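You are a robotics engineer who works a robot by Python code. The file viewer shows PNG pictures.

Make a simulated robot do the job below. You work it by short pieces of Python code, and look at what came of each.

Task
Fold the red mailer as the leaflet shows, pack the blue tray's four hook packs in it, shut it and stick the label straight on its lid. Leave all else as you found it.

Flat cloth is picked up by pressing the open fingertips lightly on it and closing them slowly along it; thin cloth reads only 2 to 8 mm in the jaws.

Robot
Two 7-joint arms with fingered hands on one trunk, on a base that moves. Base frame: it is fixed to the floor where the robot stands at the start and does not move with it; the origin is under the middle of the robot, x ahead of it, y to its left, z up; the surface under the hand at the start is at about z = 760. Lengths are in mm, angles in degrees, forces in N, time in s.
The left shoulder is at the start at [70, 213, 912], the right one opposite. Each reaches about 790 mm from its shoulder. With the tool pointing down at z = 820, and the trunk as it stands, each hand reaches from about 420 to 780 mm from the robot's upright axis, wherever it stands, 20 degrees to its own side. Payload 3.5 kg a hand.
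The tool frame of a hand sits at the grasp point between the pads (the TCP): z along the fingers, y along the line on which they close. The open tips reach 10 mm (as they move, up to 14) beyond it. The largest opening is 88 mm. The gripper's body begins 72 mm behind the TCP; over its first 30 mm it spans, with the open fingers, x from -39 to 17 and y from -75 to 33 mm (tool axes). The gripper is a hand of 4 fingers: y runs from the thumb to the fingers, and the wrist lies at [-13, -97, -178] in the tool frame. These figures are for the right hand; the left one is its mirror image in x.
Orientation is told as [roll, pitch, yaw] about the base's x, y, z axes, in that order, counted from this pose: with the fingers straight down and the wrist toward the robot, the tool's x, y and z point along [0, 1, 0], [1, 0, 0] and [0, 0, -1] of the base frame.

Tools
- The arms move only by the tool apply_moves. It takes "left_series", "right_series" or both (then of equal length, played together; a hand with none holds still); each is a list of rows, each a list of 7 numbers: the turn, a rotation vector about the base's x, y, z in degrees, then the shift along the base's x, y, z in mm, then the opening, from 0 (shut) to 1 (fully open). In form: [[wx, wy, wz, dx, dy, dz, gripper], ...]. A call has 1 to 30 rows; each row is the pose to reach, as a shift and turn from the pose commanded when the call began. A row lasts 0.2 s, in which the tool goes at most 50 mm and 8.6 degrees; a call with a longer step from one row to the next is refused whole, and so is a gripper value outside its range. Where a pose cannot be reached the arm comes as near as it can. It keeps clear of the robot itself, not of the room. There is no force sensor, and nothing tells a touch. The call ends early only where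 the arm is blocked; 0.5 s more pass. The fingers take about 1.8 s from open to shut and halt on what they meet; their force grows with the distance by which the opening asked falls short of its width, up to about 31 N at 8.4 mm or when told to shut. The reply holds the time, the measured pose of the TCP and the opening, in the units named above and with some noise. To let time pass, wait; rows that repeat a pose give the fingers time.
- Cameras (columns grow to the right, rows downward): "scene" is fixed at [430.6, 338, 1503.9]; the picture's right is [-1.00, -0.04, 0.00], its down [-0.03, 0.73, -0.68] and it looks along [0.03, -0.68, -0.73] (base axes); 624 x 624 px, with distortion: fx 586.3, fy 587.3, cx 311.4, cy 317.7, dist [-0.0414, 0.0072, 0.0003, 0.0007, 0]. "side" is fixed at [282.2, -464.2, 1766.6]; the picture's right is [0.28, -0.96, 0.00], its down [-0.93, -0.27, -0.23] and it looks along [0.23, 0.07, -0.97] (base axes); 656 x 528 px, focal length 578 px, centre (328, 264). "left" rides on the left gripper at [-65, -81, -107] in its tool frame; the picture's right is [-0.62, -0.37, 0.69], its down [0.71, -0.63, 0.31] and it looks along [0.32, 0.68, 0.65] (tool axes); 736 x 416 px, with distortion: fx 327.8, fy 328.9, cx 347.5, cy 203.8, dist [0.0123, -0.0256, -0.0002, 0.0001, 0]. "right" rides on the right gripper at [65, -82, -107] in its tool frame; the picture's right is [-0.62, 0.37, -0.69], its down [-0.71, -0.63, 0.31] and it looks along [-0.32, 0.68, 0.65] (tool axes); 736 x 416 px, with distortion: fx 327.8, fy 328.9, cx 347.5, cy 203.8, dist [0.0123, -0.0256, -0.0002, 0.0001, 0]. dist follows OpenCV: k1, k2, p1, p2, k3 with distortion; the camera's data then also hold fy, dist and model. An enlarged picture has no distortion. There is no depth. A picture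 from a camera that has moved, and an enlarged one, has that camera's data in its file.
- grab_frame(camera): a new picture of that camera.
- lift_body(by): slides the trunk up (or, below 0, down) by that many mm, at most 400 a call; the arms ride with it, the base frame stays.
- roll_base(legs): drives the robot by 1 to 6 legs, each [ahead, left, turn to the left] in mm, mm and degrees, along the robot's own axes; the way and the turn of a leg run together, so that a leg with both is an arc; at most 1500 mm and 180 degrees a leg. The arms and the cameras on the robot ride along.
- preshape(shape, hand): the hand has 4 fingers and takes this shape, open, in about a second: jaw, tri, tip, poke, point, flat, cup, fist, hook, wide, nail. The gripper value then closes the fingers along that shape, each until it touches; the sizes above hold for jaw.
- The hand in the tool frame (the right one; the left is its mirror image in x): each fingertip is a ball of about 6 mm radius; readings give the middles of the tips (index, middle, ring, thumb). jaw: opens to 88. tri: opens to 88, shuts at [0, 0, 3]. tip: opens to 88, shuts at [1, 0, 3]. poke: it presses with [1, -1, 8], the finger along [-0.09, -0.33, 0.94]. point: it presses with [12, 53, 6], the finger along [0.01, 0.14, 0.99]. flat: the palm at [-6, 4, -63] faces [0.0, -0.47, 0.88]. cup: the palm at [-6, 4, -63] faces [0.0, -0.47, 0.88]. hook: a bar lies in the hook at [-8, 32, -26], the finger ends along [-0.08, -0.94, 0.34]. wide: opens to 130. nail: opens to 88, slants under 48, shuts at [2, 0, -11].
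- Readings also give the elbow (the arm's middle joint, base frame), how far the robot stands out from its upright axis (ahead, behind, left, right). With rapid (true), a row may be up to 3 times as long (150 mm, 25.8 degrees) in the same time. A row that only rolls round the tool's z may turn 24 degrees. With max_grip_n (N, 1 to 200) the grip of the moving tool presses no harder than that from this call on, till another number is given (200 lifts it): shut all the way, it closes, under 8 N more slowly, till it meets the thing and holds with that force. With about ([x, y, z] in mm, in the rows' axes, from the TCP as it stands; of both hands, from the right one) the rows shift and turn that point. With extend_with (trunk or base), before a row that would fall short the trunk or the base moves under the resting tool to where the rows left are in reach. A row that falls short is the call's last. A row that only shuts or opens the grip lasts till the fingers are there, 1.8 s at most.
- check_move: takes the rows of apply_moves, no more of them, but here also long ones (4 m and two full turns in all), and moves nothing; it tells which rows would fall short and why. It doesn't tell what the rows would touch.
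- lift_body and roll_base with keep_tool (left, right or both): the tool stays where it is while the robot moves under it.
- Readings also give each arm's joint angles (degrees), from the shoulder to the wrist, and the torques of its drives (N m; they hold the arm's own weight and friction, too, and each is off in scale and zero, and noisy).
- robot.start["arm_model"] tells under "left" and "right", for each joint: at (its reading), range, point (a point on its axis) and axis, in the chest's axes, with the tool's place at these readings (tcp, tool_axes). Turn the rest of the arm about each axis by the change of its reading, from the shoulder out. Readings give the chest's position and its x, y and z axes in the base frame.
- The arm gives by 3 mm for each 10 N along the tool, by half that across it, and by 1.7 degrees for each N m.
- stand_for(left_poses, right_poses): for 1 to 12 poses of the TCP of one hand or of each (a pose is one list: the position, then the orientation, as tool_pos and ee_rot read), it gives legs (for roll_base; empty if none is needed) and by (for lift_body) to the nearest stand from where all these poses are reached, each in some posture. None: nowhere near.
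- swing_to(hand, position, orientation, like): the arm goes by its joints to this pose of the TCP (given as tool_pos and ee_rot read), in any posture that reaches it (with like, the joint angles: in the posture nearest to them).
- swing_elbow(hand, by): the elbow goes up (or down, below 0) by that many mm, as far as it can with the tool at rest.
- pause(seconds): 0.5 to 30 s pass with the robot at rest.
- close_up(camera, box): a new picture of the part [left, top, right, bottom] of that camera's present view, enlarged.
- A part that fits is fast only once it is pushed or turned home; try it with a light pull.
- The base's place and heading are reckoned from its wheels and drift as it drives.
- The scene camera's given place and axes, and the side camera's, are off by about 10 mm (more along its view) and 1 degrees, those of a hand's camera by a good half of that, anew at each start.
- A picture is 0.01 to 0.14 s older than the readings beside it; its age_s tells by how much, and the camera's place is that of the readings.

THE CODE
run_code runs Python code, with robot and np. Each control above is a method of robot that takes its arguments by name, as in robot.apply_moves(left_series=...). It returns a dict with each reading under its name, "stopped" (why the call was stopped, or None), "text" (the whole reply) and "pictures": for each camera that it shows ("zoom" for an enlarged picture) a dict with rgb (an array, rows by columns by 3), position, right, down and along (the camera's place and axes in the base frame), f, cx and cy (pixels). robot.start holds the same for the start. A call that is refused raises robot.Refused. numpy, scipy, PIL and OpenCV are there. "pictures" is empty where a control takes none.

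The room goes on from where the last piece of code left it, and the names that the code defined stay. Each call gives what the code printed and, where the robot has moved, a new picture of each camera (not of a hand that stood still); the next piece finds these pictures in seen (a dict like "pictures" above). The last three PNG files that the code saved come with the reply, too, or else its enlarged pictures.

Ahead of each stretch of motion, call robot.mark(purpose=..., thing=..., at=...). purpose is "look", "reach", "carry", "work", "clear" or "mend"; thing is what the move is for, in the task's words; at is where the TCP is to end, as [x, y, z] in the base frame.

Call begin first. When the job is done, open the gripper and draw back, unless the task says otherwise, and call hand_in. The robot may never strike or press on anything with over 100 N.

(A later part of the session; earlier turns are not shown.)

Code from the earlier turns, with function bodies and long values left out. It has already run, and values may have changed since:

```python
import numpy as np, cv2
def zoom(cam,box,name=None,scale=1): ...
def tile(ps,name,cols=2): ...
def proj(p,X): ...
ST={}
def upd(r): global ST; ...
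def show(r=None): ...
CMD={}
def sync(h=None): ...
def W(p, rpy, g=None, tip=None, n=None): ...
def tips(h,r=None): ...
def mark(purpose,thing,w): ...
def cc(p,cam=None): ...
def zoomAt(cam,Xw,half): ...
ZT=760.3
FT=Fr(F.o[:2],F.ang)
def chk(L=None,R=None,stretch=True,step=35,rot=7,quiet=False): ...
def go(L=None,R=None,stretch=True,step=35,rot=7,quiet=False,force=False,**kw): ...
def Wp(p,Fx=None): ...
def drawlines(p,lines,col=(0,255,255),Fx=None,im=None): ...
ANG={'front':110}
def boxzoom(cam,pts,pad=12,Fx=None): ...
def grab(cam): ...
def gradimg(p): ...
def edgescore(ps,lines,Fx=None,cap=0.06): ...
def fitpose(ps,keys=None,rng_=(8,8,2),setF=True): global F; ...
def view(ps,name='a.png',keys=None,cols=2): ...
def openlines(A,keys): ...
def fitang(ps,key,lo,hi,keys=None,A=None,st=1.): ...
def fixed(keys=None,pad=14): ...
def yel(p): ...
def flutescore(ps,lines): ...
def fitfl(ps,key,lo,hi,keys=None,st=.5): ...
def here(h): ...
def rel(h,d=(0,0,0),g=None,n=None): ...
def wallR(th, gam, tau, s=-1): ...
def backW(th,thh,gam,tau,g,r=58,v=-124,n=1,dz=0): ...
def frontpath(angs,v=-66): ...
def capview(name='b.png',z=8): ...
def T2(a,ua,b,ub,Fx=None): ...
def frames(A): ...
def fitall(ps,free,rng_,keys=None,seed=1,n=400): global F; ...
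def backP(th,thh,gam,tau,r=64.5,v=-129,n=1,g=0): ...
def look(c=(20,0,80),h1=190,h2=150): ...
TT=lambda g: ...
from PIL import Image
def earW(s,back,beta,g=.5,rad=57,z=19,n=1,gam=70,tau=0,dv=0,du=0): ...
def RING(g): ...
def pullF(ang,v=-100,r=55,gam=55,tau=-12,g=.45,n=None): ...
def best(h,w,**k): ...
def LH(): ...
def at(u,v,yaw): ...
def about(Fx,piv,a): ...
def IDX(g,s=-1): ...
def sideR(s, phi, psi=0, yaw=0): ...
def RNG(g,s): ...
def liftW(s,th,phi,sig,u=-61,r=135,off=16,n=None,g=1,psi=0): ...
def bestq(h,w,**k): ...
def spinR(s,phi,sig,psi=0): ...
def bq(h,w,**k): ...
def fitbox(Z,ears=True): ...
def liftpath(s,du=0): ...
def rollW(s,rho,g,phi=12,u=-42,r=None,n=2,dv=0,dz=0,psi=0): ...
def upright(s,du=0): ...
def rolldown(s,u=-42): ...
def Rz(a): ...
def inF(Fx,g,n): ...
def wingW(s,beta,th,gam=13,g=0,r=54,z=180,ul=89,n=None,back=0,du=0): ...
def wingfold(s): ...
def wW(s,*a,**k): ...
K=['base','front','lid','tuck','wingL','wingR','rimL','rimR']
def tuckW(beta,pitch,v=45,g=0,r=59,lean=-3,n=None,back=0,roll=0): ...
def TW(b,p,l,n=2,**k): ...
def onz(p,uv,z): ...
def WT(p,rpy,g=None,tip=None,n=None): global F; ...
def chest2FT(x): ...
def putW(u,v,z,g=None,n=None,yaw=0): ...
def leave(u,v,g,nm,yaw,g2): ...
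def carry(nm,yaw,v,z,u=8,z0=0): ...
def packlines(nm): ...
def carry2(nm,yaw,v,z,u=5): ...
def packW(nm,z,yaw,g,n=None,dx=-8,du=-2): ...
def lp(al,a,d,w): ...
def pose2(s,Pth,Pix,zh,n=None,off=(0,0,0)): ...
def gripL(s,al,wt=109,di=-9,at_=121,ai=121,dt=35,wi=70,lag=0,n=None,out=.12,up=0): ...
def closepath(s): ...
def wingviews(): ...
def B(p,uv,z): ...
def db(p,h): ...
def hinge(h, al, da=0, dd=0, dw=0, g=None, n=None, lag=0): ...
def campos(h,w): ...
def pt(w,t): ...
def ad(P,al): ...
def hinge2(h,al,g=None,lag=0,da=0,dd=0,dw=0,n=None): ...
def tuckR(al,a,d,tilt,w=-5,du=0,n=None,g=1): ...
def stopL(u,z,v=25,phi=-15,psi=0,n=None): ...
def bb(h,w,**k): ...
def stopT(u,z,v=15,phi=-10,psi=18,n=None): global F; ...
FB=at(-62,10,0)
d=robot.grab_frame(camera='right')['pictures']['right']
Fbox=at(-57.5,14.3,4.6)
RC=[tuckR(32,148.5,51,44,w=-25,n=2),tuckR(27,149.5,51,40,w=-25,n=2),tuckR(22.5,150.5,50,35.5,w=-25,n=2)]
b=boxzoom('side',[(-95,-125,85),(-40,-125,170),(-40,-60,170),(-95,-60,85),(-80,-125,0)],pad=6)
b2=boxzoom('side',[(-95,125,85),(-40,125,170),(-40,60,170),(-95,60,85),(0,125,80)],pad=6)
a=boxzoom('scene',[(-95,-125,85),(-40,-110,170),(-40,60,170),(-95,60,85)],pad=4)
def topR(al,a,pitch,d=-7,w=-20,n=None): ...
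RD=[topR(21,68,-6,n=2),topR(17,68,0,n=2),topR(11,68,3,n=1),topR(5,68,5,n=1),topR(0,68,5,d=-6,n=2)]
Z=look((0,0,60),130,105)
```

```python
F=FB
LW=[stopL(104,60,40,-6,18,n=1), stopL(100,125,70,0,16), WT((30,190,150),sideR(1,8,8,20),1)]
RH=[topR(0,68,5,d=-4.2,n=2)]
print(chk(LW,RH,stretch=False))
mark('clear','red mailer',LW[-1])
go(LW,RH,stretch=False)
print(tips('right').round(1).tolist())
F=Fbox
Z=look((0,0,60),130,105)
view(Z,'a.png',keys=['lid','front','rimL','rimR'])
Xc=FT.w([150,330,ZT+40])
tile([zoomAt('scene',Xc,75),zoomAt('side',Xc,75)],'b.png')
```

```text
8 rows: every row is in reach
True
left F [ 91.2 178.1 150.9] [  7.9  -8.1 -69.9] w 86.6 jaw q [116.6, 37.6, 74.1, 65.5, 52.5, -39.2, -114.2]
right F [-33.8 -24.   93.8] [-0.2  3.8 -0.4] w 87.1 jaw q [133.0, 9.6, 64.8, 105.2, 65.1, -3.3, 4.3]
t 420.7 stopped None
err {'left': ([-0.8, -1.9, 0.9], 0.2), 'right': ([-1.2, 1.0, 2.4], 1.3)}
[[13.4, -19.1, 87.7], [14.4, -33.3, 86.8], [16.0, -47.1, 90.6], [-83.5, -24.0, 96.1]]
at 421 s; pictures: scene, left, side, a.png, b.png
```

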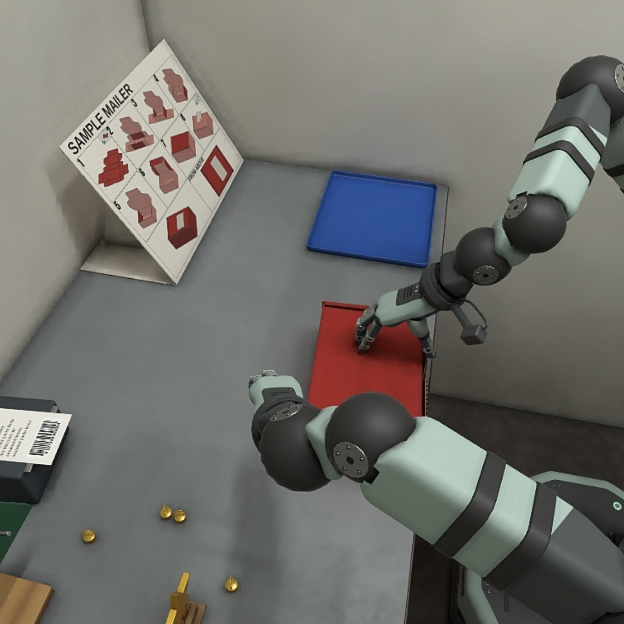

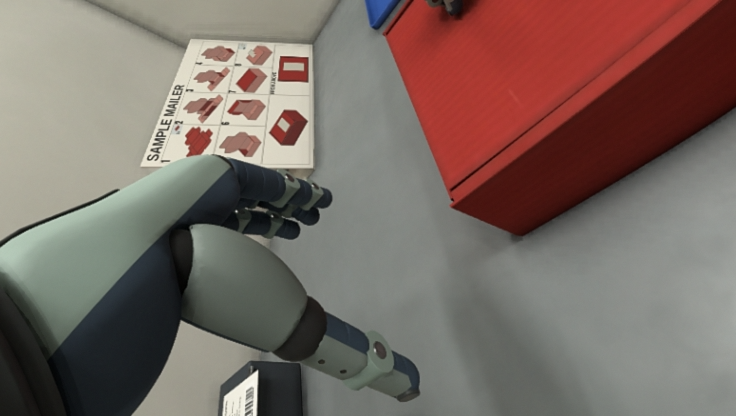

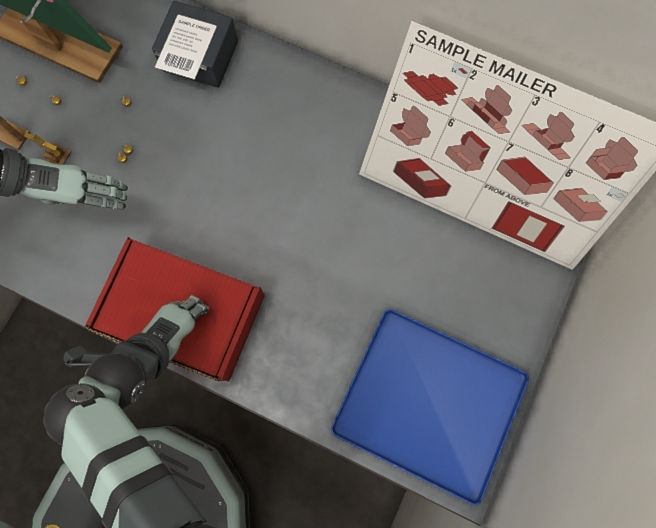

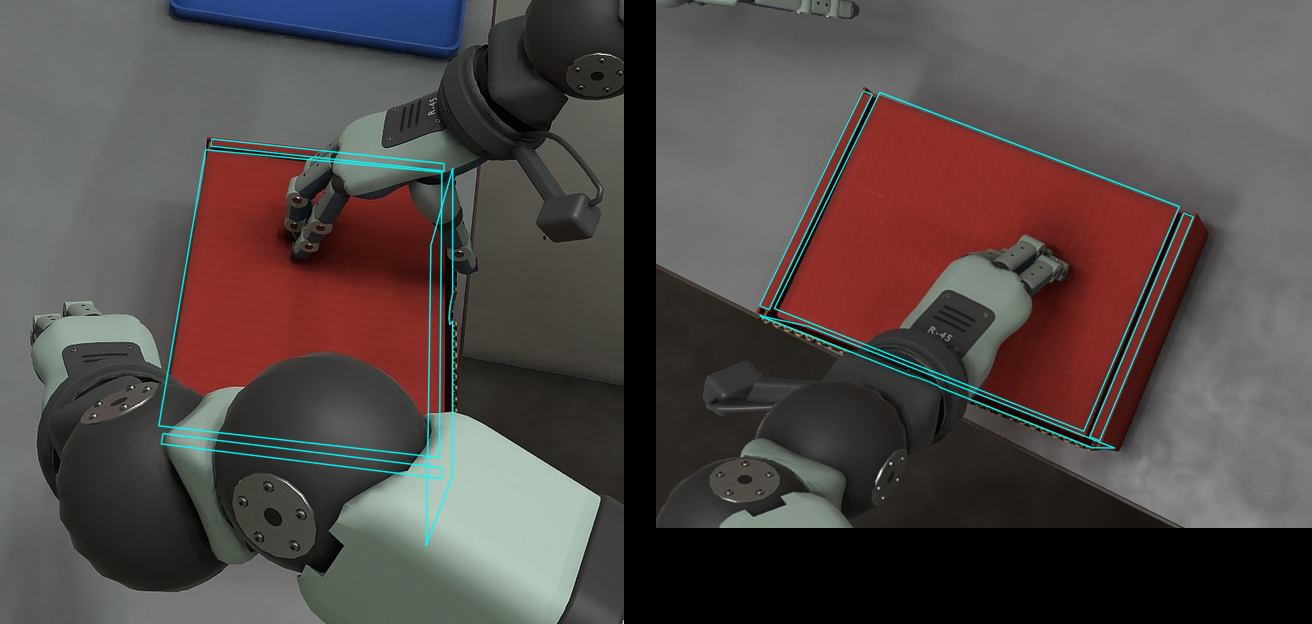

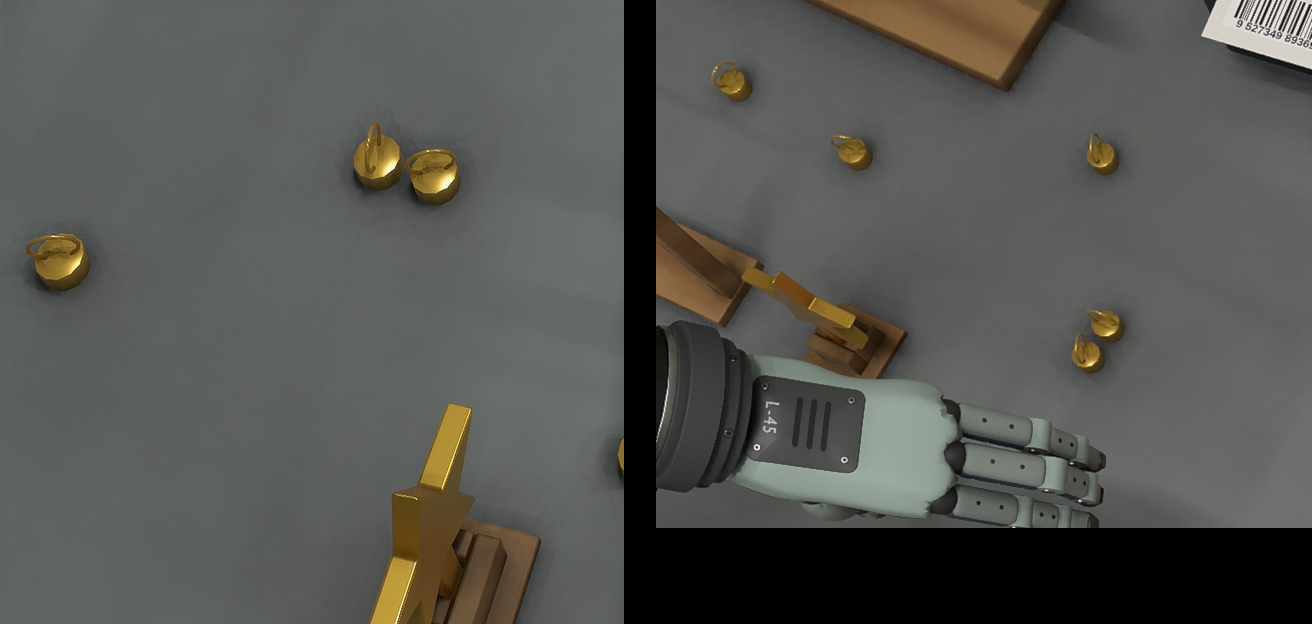

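```python
F=FB
RU=[rel('right',(0,0,8),n=1),rel('right',(0,-5,30),n=1),WT((-40,-170,170),[0,-5,15],1)]
mark('clear','lid of the red mailer',RU[-1])
go(None,RU)
F=Fbox
Z=look((0,0,60),115,95)
view(Z,'a.png',keys=['lid','front','rimL','rimR']); tile(Z,'b.png')
Xc=FT.w([120,360,ZT+70]); S=[zoomAt('scene',Xc,75),zoomAt('side',Xc,60)]
tile(S,'c.png')
```

```text
left F [ 91.8 178.8 150. ] [  7.9  -8.  -69.9] w 86.6 jaw q [116.7, 37.9, 74.3, 66.0, 52.5, -39.0, -114.1]
right F [  20.8 -176.8  167.4] [ 0.  -4.7 14.8] w 87.0 jaw q [140.1, 41.0, 59.1, 105.3, 55.4, -5.0, -38.4]
t 423.2 stopped None
err {'right': ([-1.2, 3.2, -2.6], 0.3)}
at 423 s; pictures: scene, right, side, a.png, b.png, c.png
```

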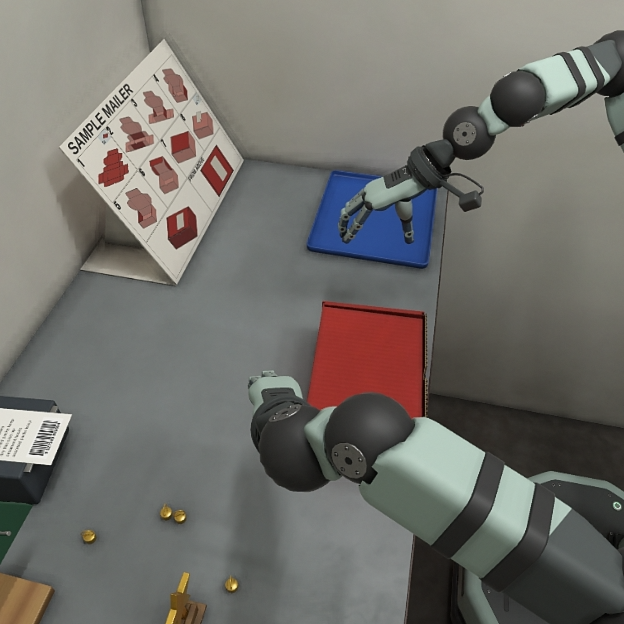

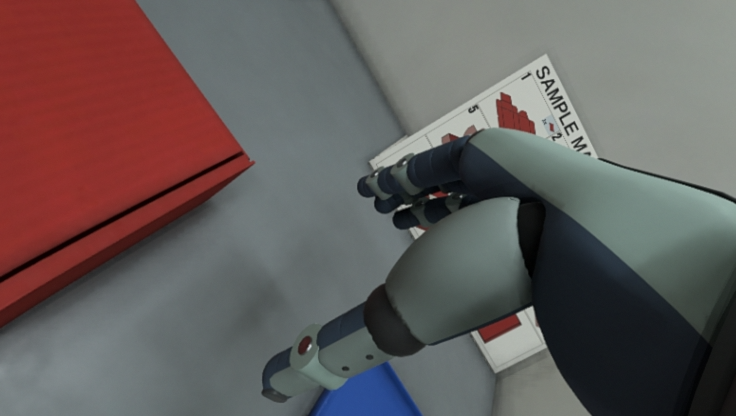

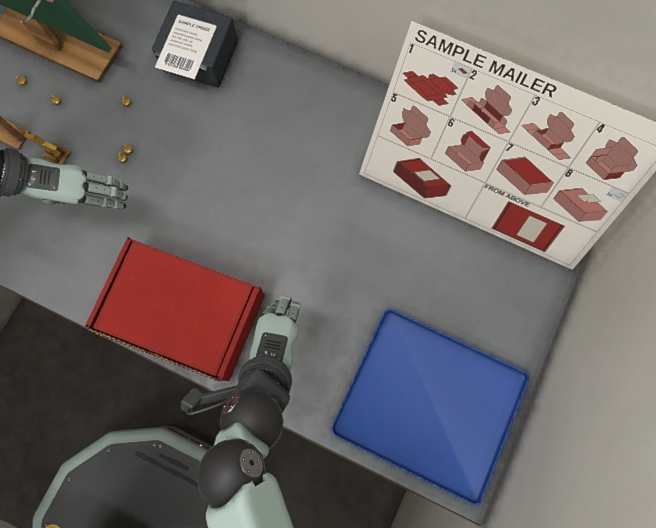

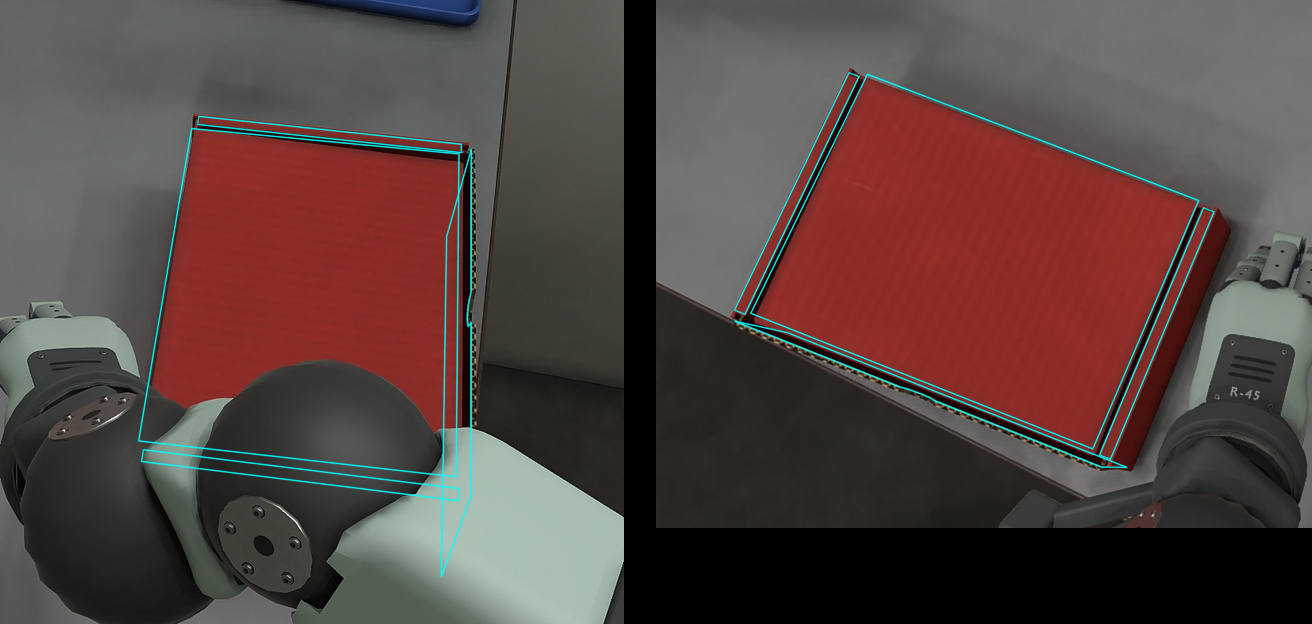

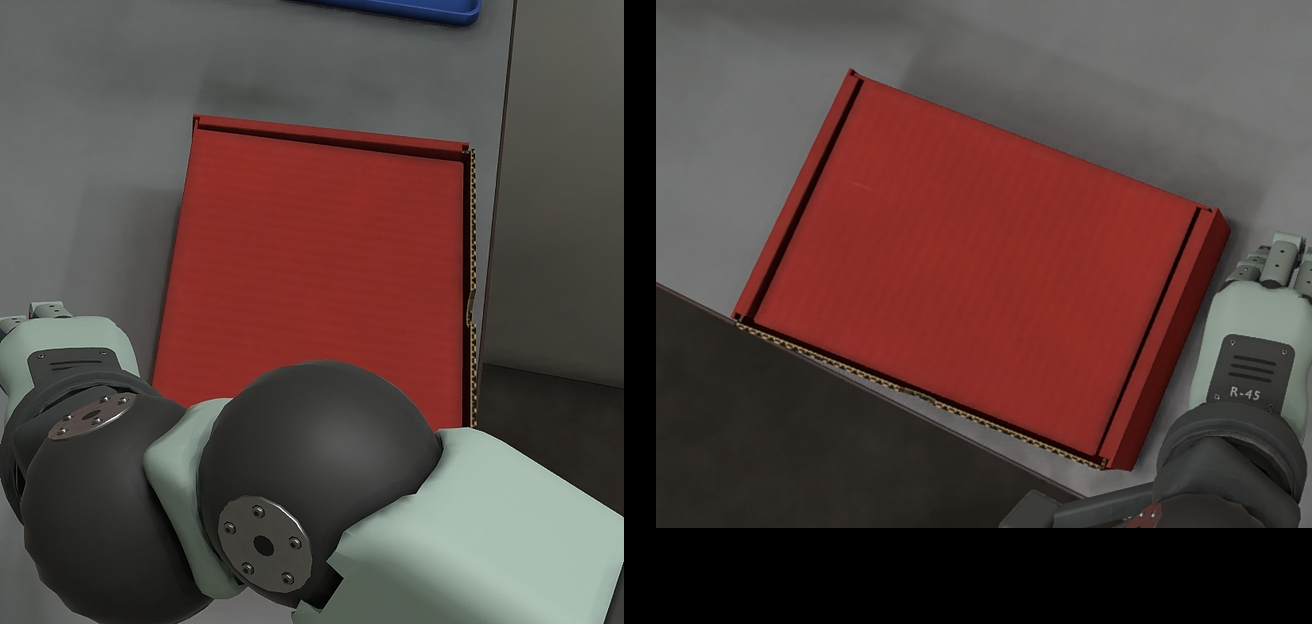

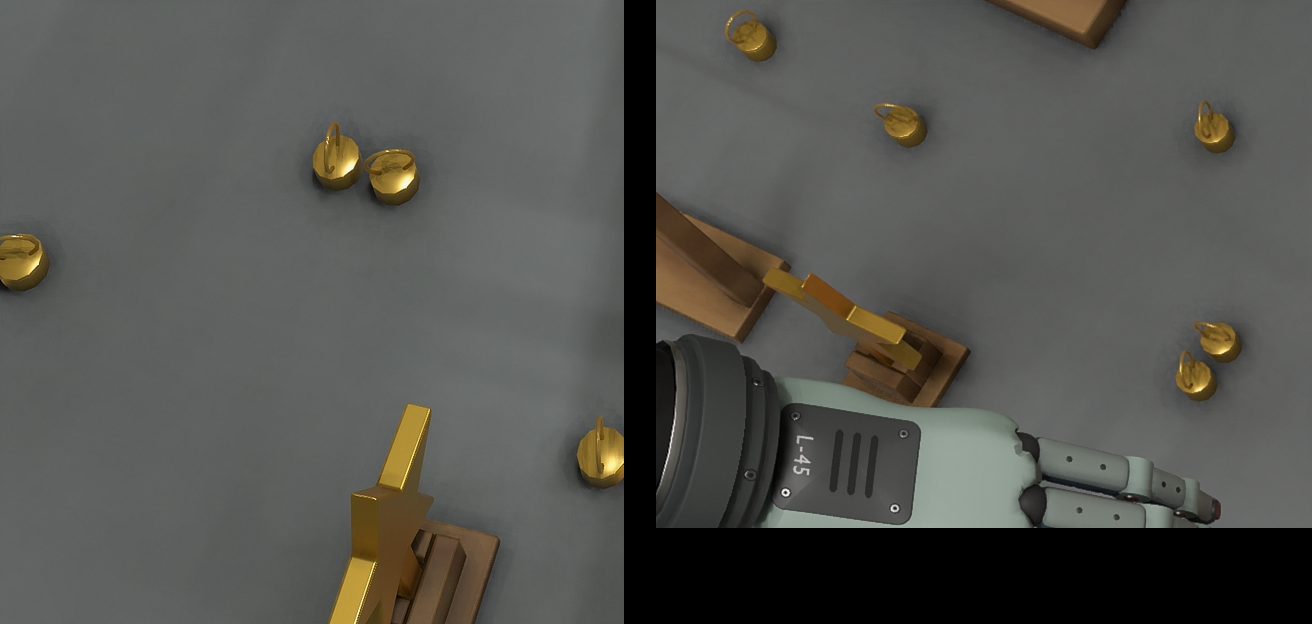

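```python
print('star top',T2(S[0],(364,494),S[1],(152,281),FT),'arm',T2(S[0],(419,406),S[1],(244,335),FT),'leg',T2(S[0],(425,496),S[1],(260,362),FT))
c1=boxzoom('scene',[(135,245,0),(175,268,25)],pad=4,Fx=FT); c2=boxzoom('side',[(135,245,0),(175,268,25)],pad=4,Fx=FT)
def cyl(p,cs,r=7.5,h=10):
    th=np.linspace(0,2*np.pi,25); L=[]
    for c in cs:
        for z in (0,h): L.append([(c[0]+r*np.cos(t),c[1]+r*np.sin(t),z) for t in th])
    return drawlines(p,L,Fx=FT)
tile([cyl(c1,[(146,255),(166,255)]),cyl(c2,[(146,255),(166,255)]),c1['rgb'],c2['rgb']],'a.png')
lf=zoom('side',[485,192,572,262]); Image.fromarray(lf['rgb']).resize((1312,1056),Image.LANCZOS).save('b.png')
```

```text
star top (array([ 98.4, 372.3,  86.3]), array([0., 0.])) arm (array([ 98.3, 341.7,  64.7]), array([0.4, 0.4])) leg (array([ 97.8, 353.7,  27.5]), array([0.6, 0.6]))
at 423 s; pictures: a.png, b.png
```

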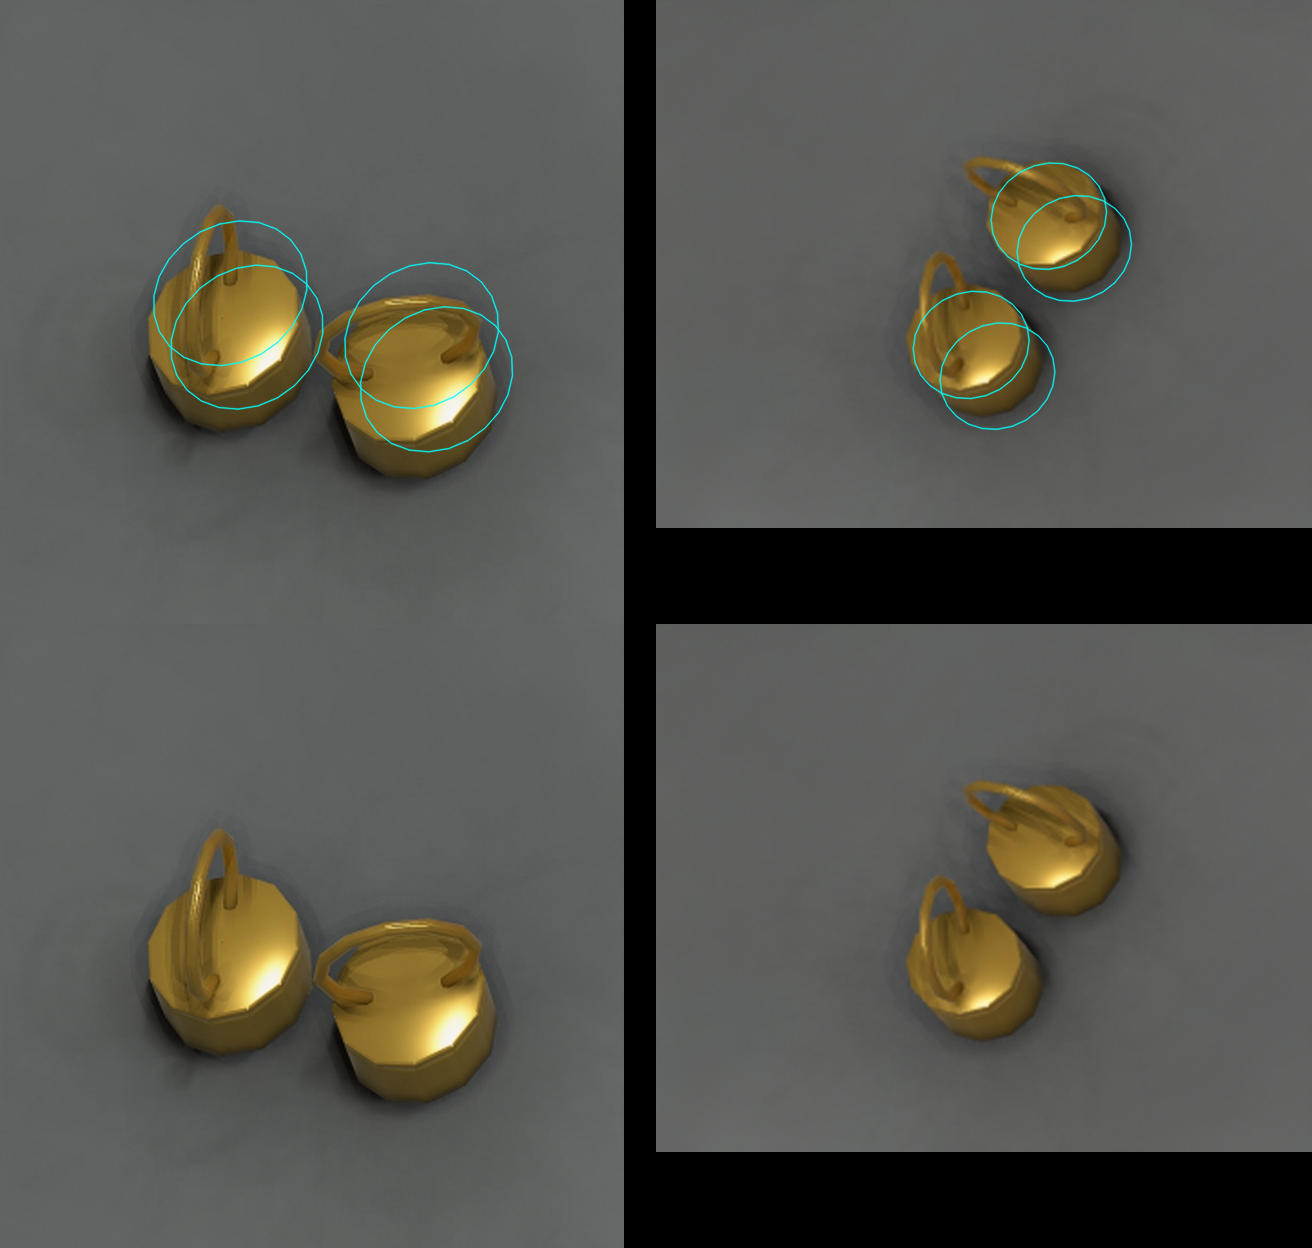

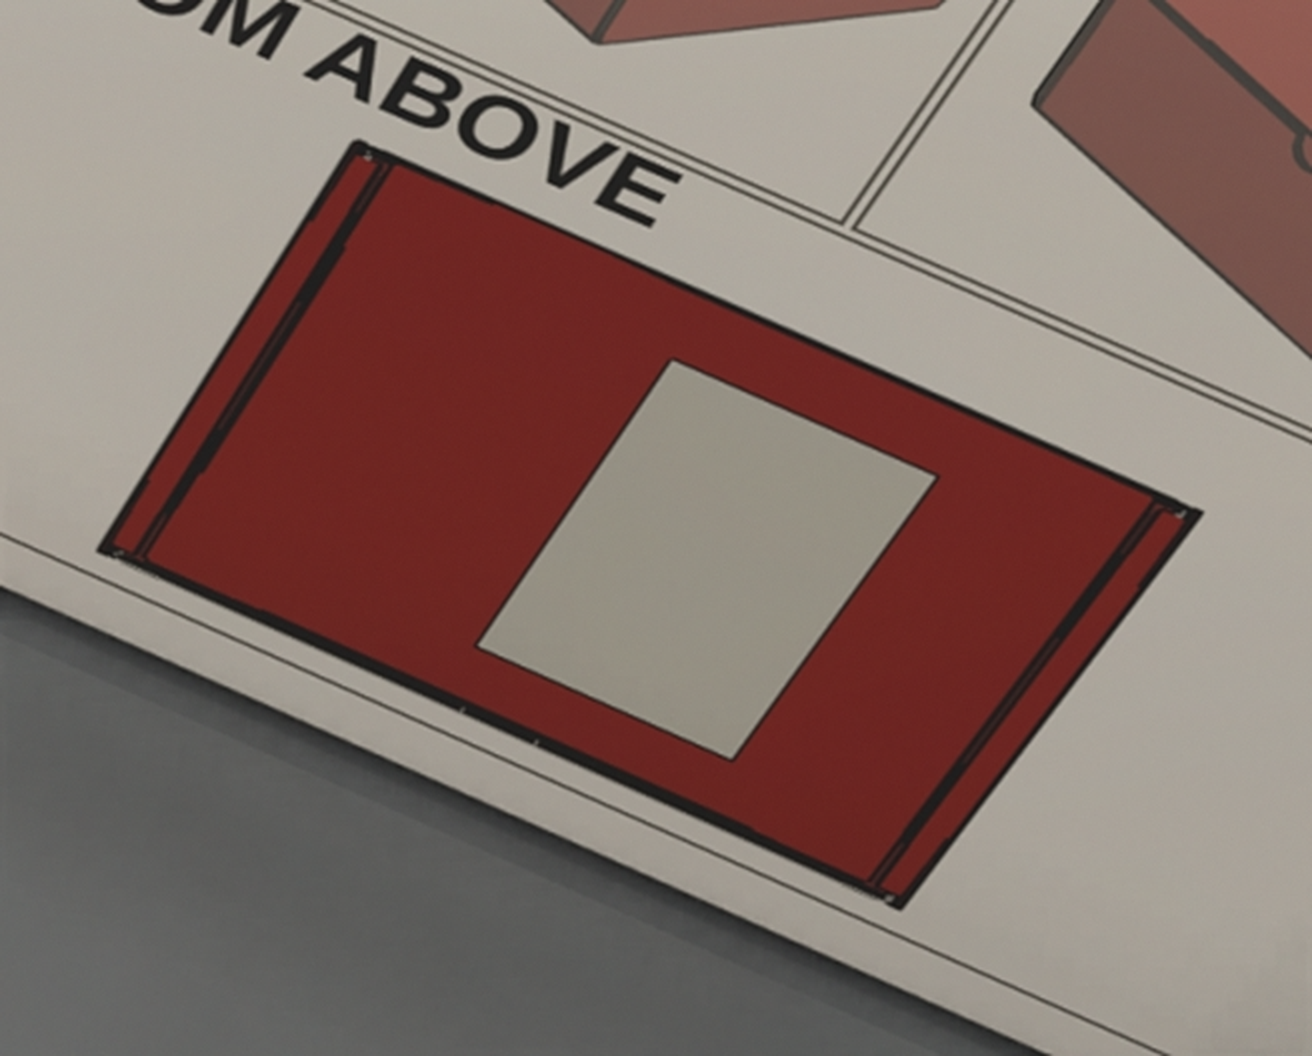

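```python
Hh=cv2.getPerspectiveTransform(np.float32([(357,141),(1202,513),(902,908),(98,550)]),np.float32([(81,120),(81,-120),(-81,-120),(-81,120)]))
q=cv2.perspectiveTransform(np.float32([[(671,359),(938,477),(733,760),(477,646)]]),Hh)[0]; print(q.round(1),q.mean(0))
print('cap1 top',T2(c1,(412,374),c2,(308,339),FT),'cap2 top',T2(c1,(226,322),c2,(387,213),FT))
print('loop top',T2(c1,(402,301),c2,(285,257),FT), 'feet',T2(c1,(369,374),c2,(309,305),FT),T2(c1,(446,358),c2,(303,367),FT))
capview('b.png',z=8)
```

```text
[[ 57.3  18.4]
 [ 57.3 -57.9]
 [-57.7 -58. ]
 [-57.7  17.8]] [ -0.20056057 -19.92026   ]
cap1 top (array([146.7, 257.8,   6.9]), array([0.3, 0.3])) cap2 top (array([166.3, 257. ,   7.6]), array([0.3, 0.3]))
loop top (array([148.5, 257.1,  22.7]), array([3.2, 3.2])) feet (array([150.5, 259.3,   8.3]), array([0.4, 0.4])) (array([143.2, 255.9,   7.9]), array([0.2, 0.2]))
at 423 s; pictures: b.png
```

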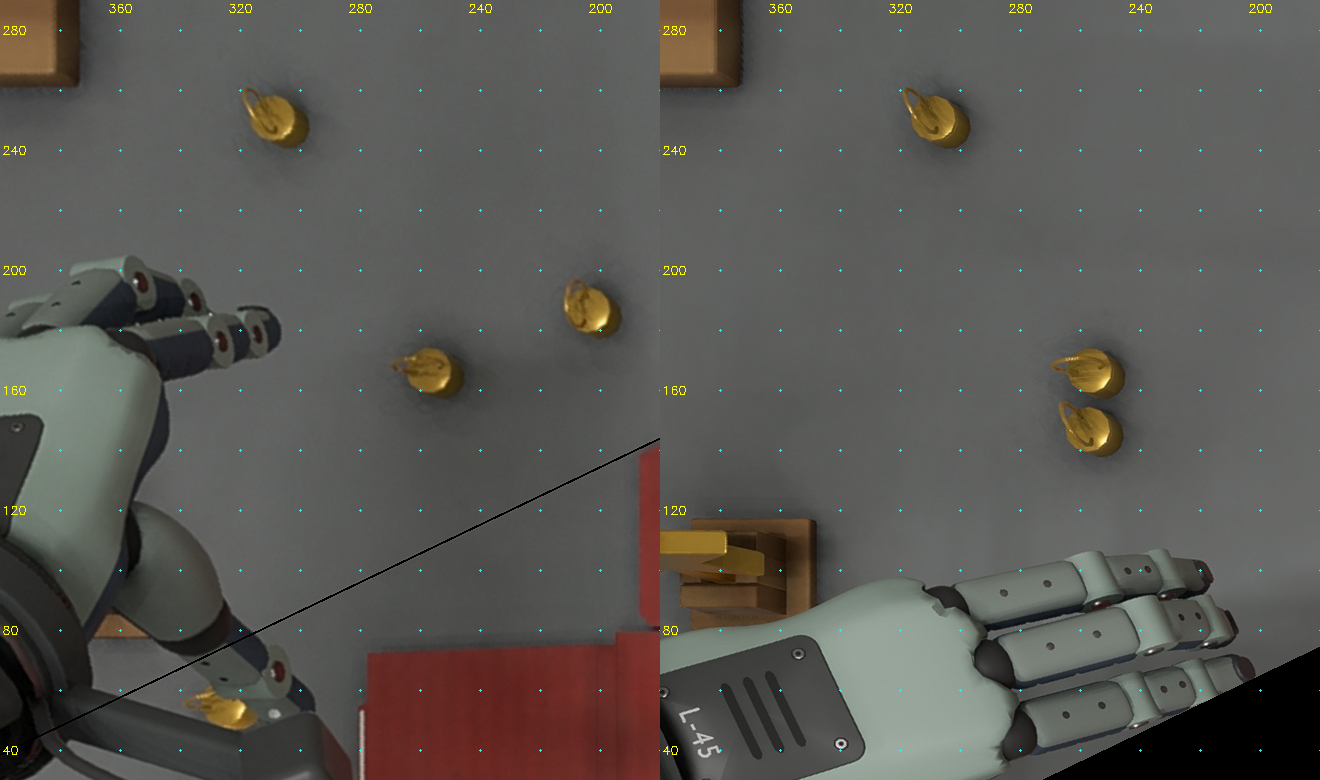

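```python
F=Fbox
print('cap')
for back in (-100,-140,-160):
    print(back,[bq('left',WT(p,[0,0,y],.3),back=back) for p,y in (((147,257,0),-78),((186,205,0),-92),((147,257,0),-68),((186,205,0),-80))], 'label',[bq('left',WT((324,221,72),[0,-61,y],.2),back=back) for y in (7.5,0)], [bq('left',WT((290,217,130),[0,-61,y],.2),back=back) for y in (7.5,0)])
print('place (left), press (right)')
for back in (0,60,120,180):
    for left in (0,-80):
        print(back,left,[bq('left',W((-47,-20,100),[0,p,y],0),back=back,left=left) for p,y in ((-61,0),(-50,0),(-61,-8),(-50,-8))],
          [bq('left',W((-110,-20,115),[0,-55,0],0),back=back,left=left)],
          [bq('right',W(p,[0,-10,y],0),back=back,left=left) for p,y in (((48,-20,87),70),((48,-20,87),40),((-45,-20,87),40),((-45,-20,87),0))])
```

```text
cap
-100 [' 40', '  -', ' 50', '  -'] label [' 45', ' 46'] [' 55', ' 58']
-140 [' 55', ' 29', ' 52', ' 45'] label [' 50', ' 51'] [' 55', ' 54']
-160 [' 51', ' 44', ' 49', ' 50'] label [' 50', ' 48'] [' 52', ' 52']
place (left), press (right)
0 0 ['  -', '  -', '  2', '  8'] ['  -'] [' 45', ' 45', ' 26', ' 25']
0 -80 ['  -', '  4', '  4', '  4'] ['  -'] [' 35', ' 35', ' 33', ' 15']
60 0 ['  6', ' 11', ' 13', ' 21'] ['  -'] [' 34', ' 36', ' 40', ' 26']
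60 -80 ['  9', ' 16', ' 16', ' 17'] ['  -'] [' 22', ' 26', ' 40', ' 17']
120 0 [' 18', ' 23', ' 25', ' 32'] ['  9'] ['  -', ' 26', ' 41', ' 22']
120 -80 [' 20', ' 28', ' 27', ' 30'] [' 13'] ['  -', ' 14', ' 33', ' 11']
180 0 [' 29', ' 33', ' 33', ' 39'] [' 20'] ['  -', '  -', ' 32', ' 17']
180 -80 [' 32', ' 39', ' 37', ' 43'] [' 24'] ['  -', '  -', ' 23', '  4']
at 423 s; pictures: none, as the robot has not moved
```

```python
robot.mark(purpose='mend',thing='gold cap that a wing pushed aside',at=[round(float(x),1) for x in FT.w([147,257,ZT])])
r=upd(robot.roll_base(legs=[[140,0,0]])); print(r['stopped'],r['robot x, y, heading'],[l for l in r['text'].split('\n') if l.split(':')[0] not in robot.start])
r=upd(robot.preshape(shape='nail',hand='left')); sync(); CMD['left'][2]=1.0
F=FT; show(); print(ST['left_fingertips'],ST['left_width']); print(FT.l(np.r_[r['robot x, y, heading'][:2],0]), FT.ang)
print(tips('left').round(1)); print(tips('right').round(1))
def db(p,h,rad=6):
    im=p['rgb'].copy(); q=cc(p)
    for t in tips(h):
        X=Wp(t); uv=proj(q,X); r_=rad*q['f']/((X-q['position'])@q['along'])
        cv2.circle(im,tuple(np.round(uv).astype(int)),int(r_),(255,255,0),1,cv2.LINE_AA)
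    return im
ZL=[boxzoom(c,tips('left'),pad=12) for c in ('scene','side')]; ZR=[boxzoom(c,tips('right'),pad=12) for c in ('scene','side')]
tile([db(p,'left') for p in ZL]+[db(p,'right') for p in ZR],'a.png')
```

```text
None [-26.6, -125.3, -9.3] []
left F [168.5 184.9 151.2] [  7.9  -8.  -70.2] w 87.6 nail q [116.7, 37.9, 74.3, 66.1, 52.5, -39.0, -114.1]
right F [  95.6 -169.4  166. ] [ 0.  -4.7 14.6] w 87.0 jaw q [140.1, 41.1, 59.1, 105.5, 55.4, -4.9, -38.3]
t 426.2 stopped None
[[0.5, 49.6, 2.0], [7.6, -2.1, -38.5], [20.9, -6.0, -42.9], [0.9, -49.9, 1.3]] 87.6
[-448.02658114    7.66321228    0.        ] -9.034861786154945
[[186.  138.7 156.2]
 [168.  192.7 189.7]
 [178.3 201.4 195.3]
 [152.8 231.6 143.1]]
[[ 140.2 -152.3  167. ]
 [ 148.1 -165.1  167.1]
 [ 149.6 -178.8  170.1]
 [  47.8 -182.2  160.9]]
at 426 s; pictures: scene, right, left, side, a.png
```

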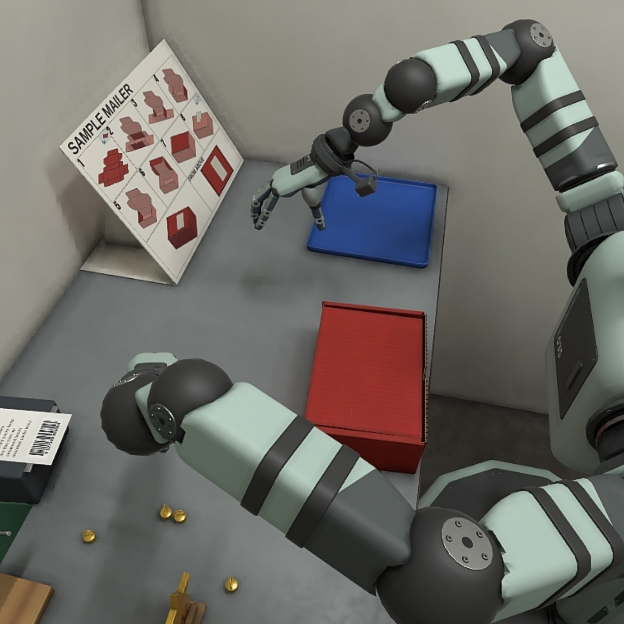

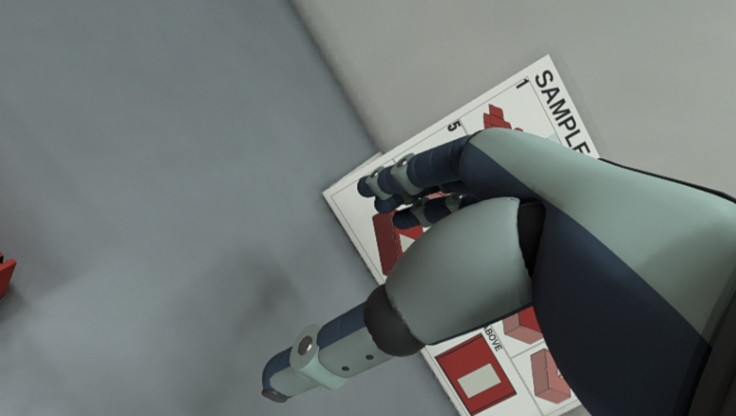

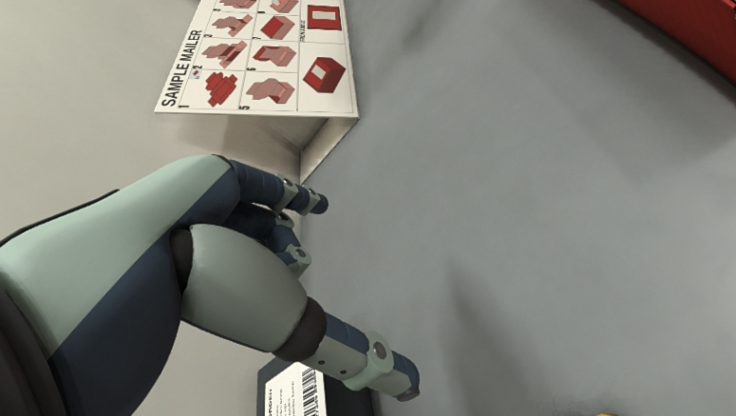

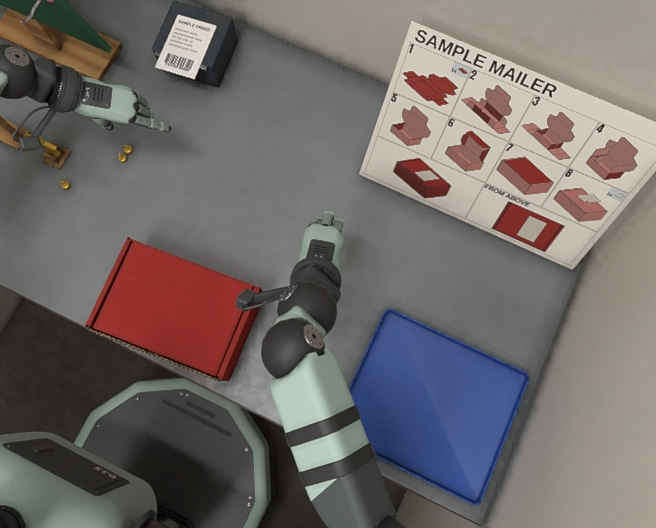

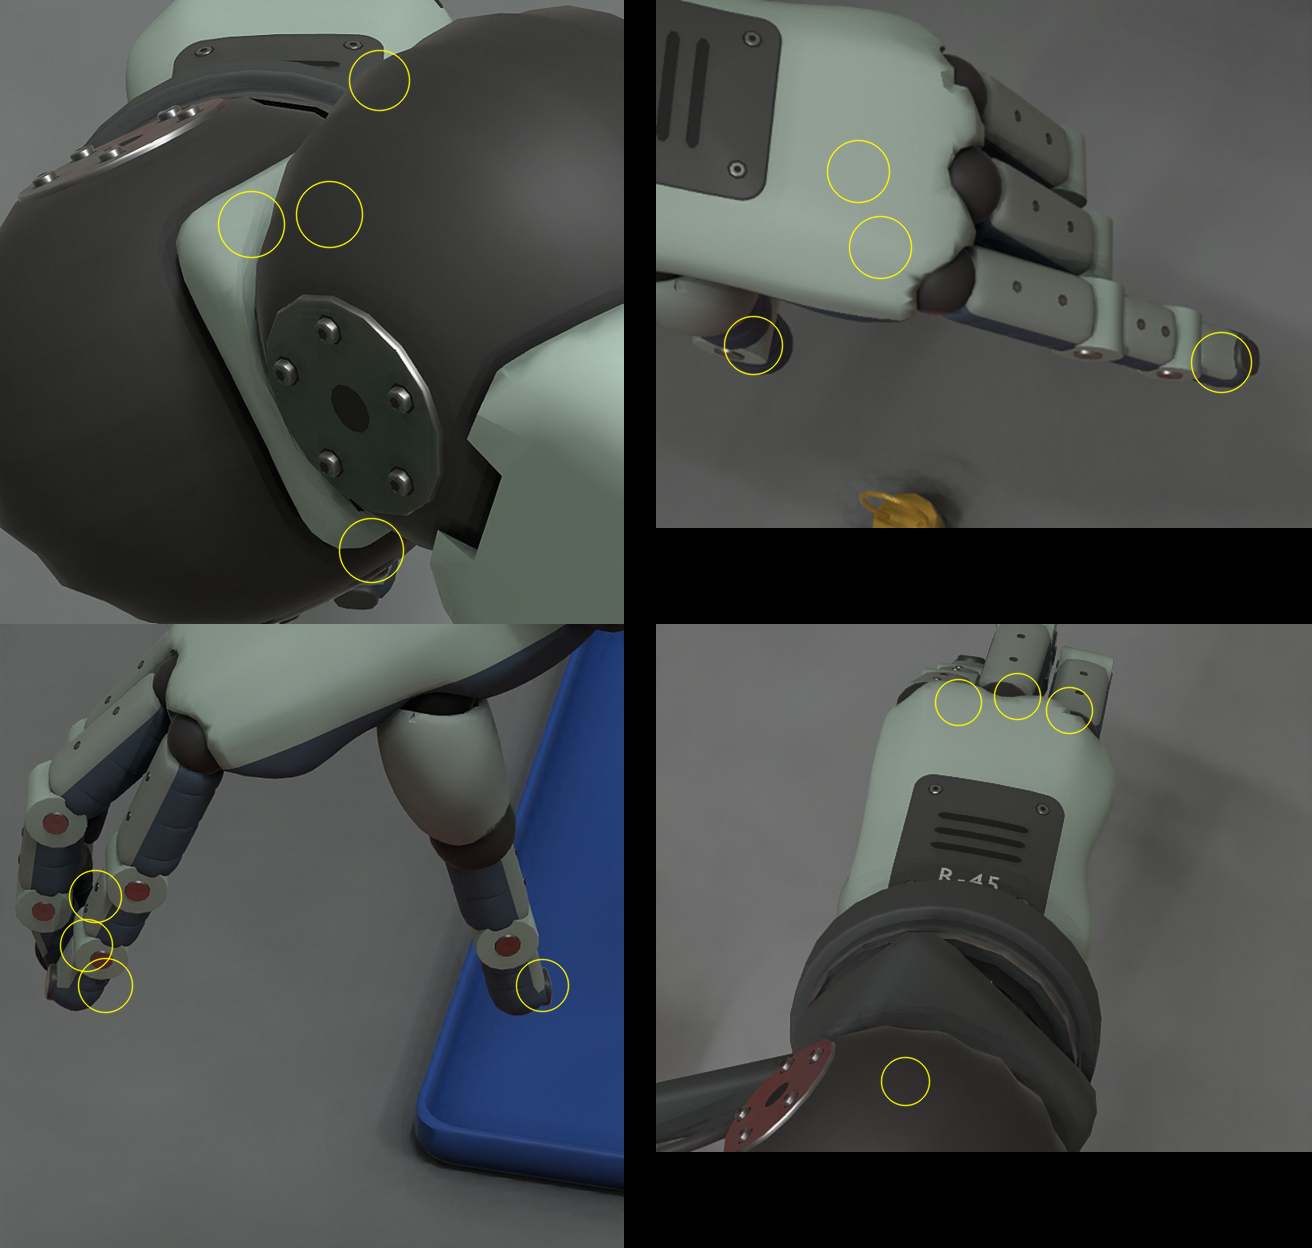

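```python
CP=np.array([146.8,257.5])
LCa=[WT((150,235,100),[0,0,-74],.6),WT((CP[0]-2,CP[1]+1,34),[0,0,-76],.31,n=4)]
print(chk(LCa+[WT((CP[0]-2,CP[1]+1,-2),[0,0,-76],.31),WT((184,206,12),[0,0,-90],.31)],None))
mark('mend','gold cap that a wing pushed aside',LCa[-1])
go(LCa,None)
print(ST['left_fingertips'],ST['left_width'],FT.l(ST['left_elbow'])-[0,0,ZT]); print(tips('left').round(1))
def capshots(cs=((146.8,257.5),(166.3,257))):
    P=[(cs[0][0]-22,cs[0][1]-28,0),(cs[0][0]+28,cs[0][1]+28,50)]
    S=[boxzoom(c,P,pad=6,Fx=FT) for c in ('scene','side')]
    c=boxzoom('left',[(cs[0][0]+x,cs[0][1]+y,z) for x in(-15,25) for y in (-25,25) for z in (0,45)],pad=6,Fx=FT)
    S.append(c); out=[]
    for p in S:
        q=dict(p); q['rgb']=cyl(p,cs,7.75,7.5); out.append(db(q,'left'))
    tile(out+[c['rgb']],'a.png'); return S
S=capshots()
```

```text
11 rows: every row is in reach
True
left F [143.2 260.4  32.5] [  0.2  -0.3 -76.1] w 28.4 nail q [110.8, 37.9, 58.1, 58.8, 50.5, -51.7, -127.4]
right F [  95.5 -169.3  166.1] [ 0.  -4.7 14.6] w 87.0 jaw q [140.1, 41.1, 59.1, 105.5, 55.4, -4.9, -38.3]
t 428.9 stopped None
err {'left': ([-1.6, 1.9, -1.5], 0.4)}
[[-1.9, 19.5, -11.2], [7.2, -3.0, -40.2], [21.1, -6.3, -46.1], [-0.6, -19.9, -12.4]] 28.4 [-137.06595763  378.90099406  284.3       ]
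[[146.  241.1  43.8]
 [149.3 265.3  72.7]
 [162.  271.8  78.6]
 [137.8 279.7  44.8]]
at 429 s; pictures: scene, left, side, a.png
```

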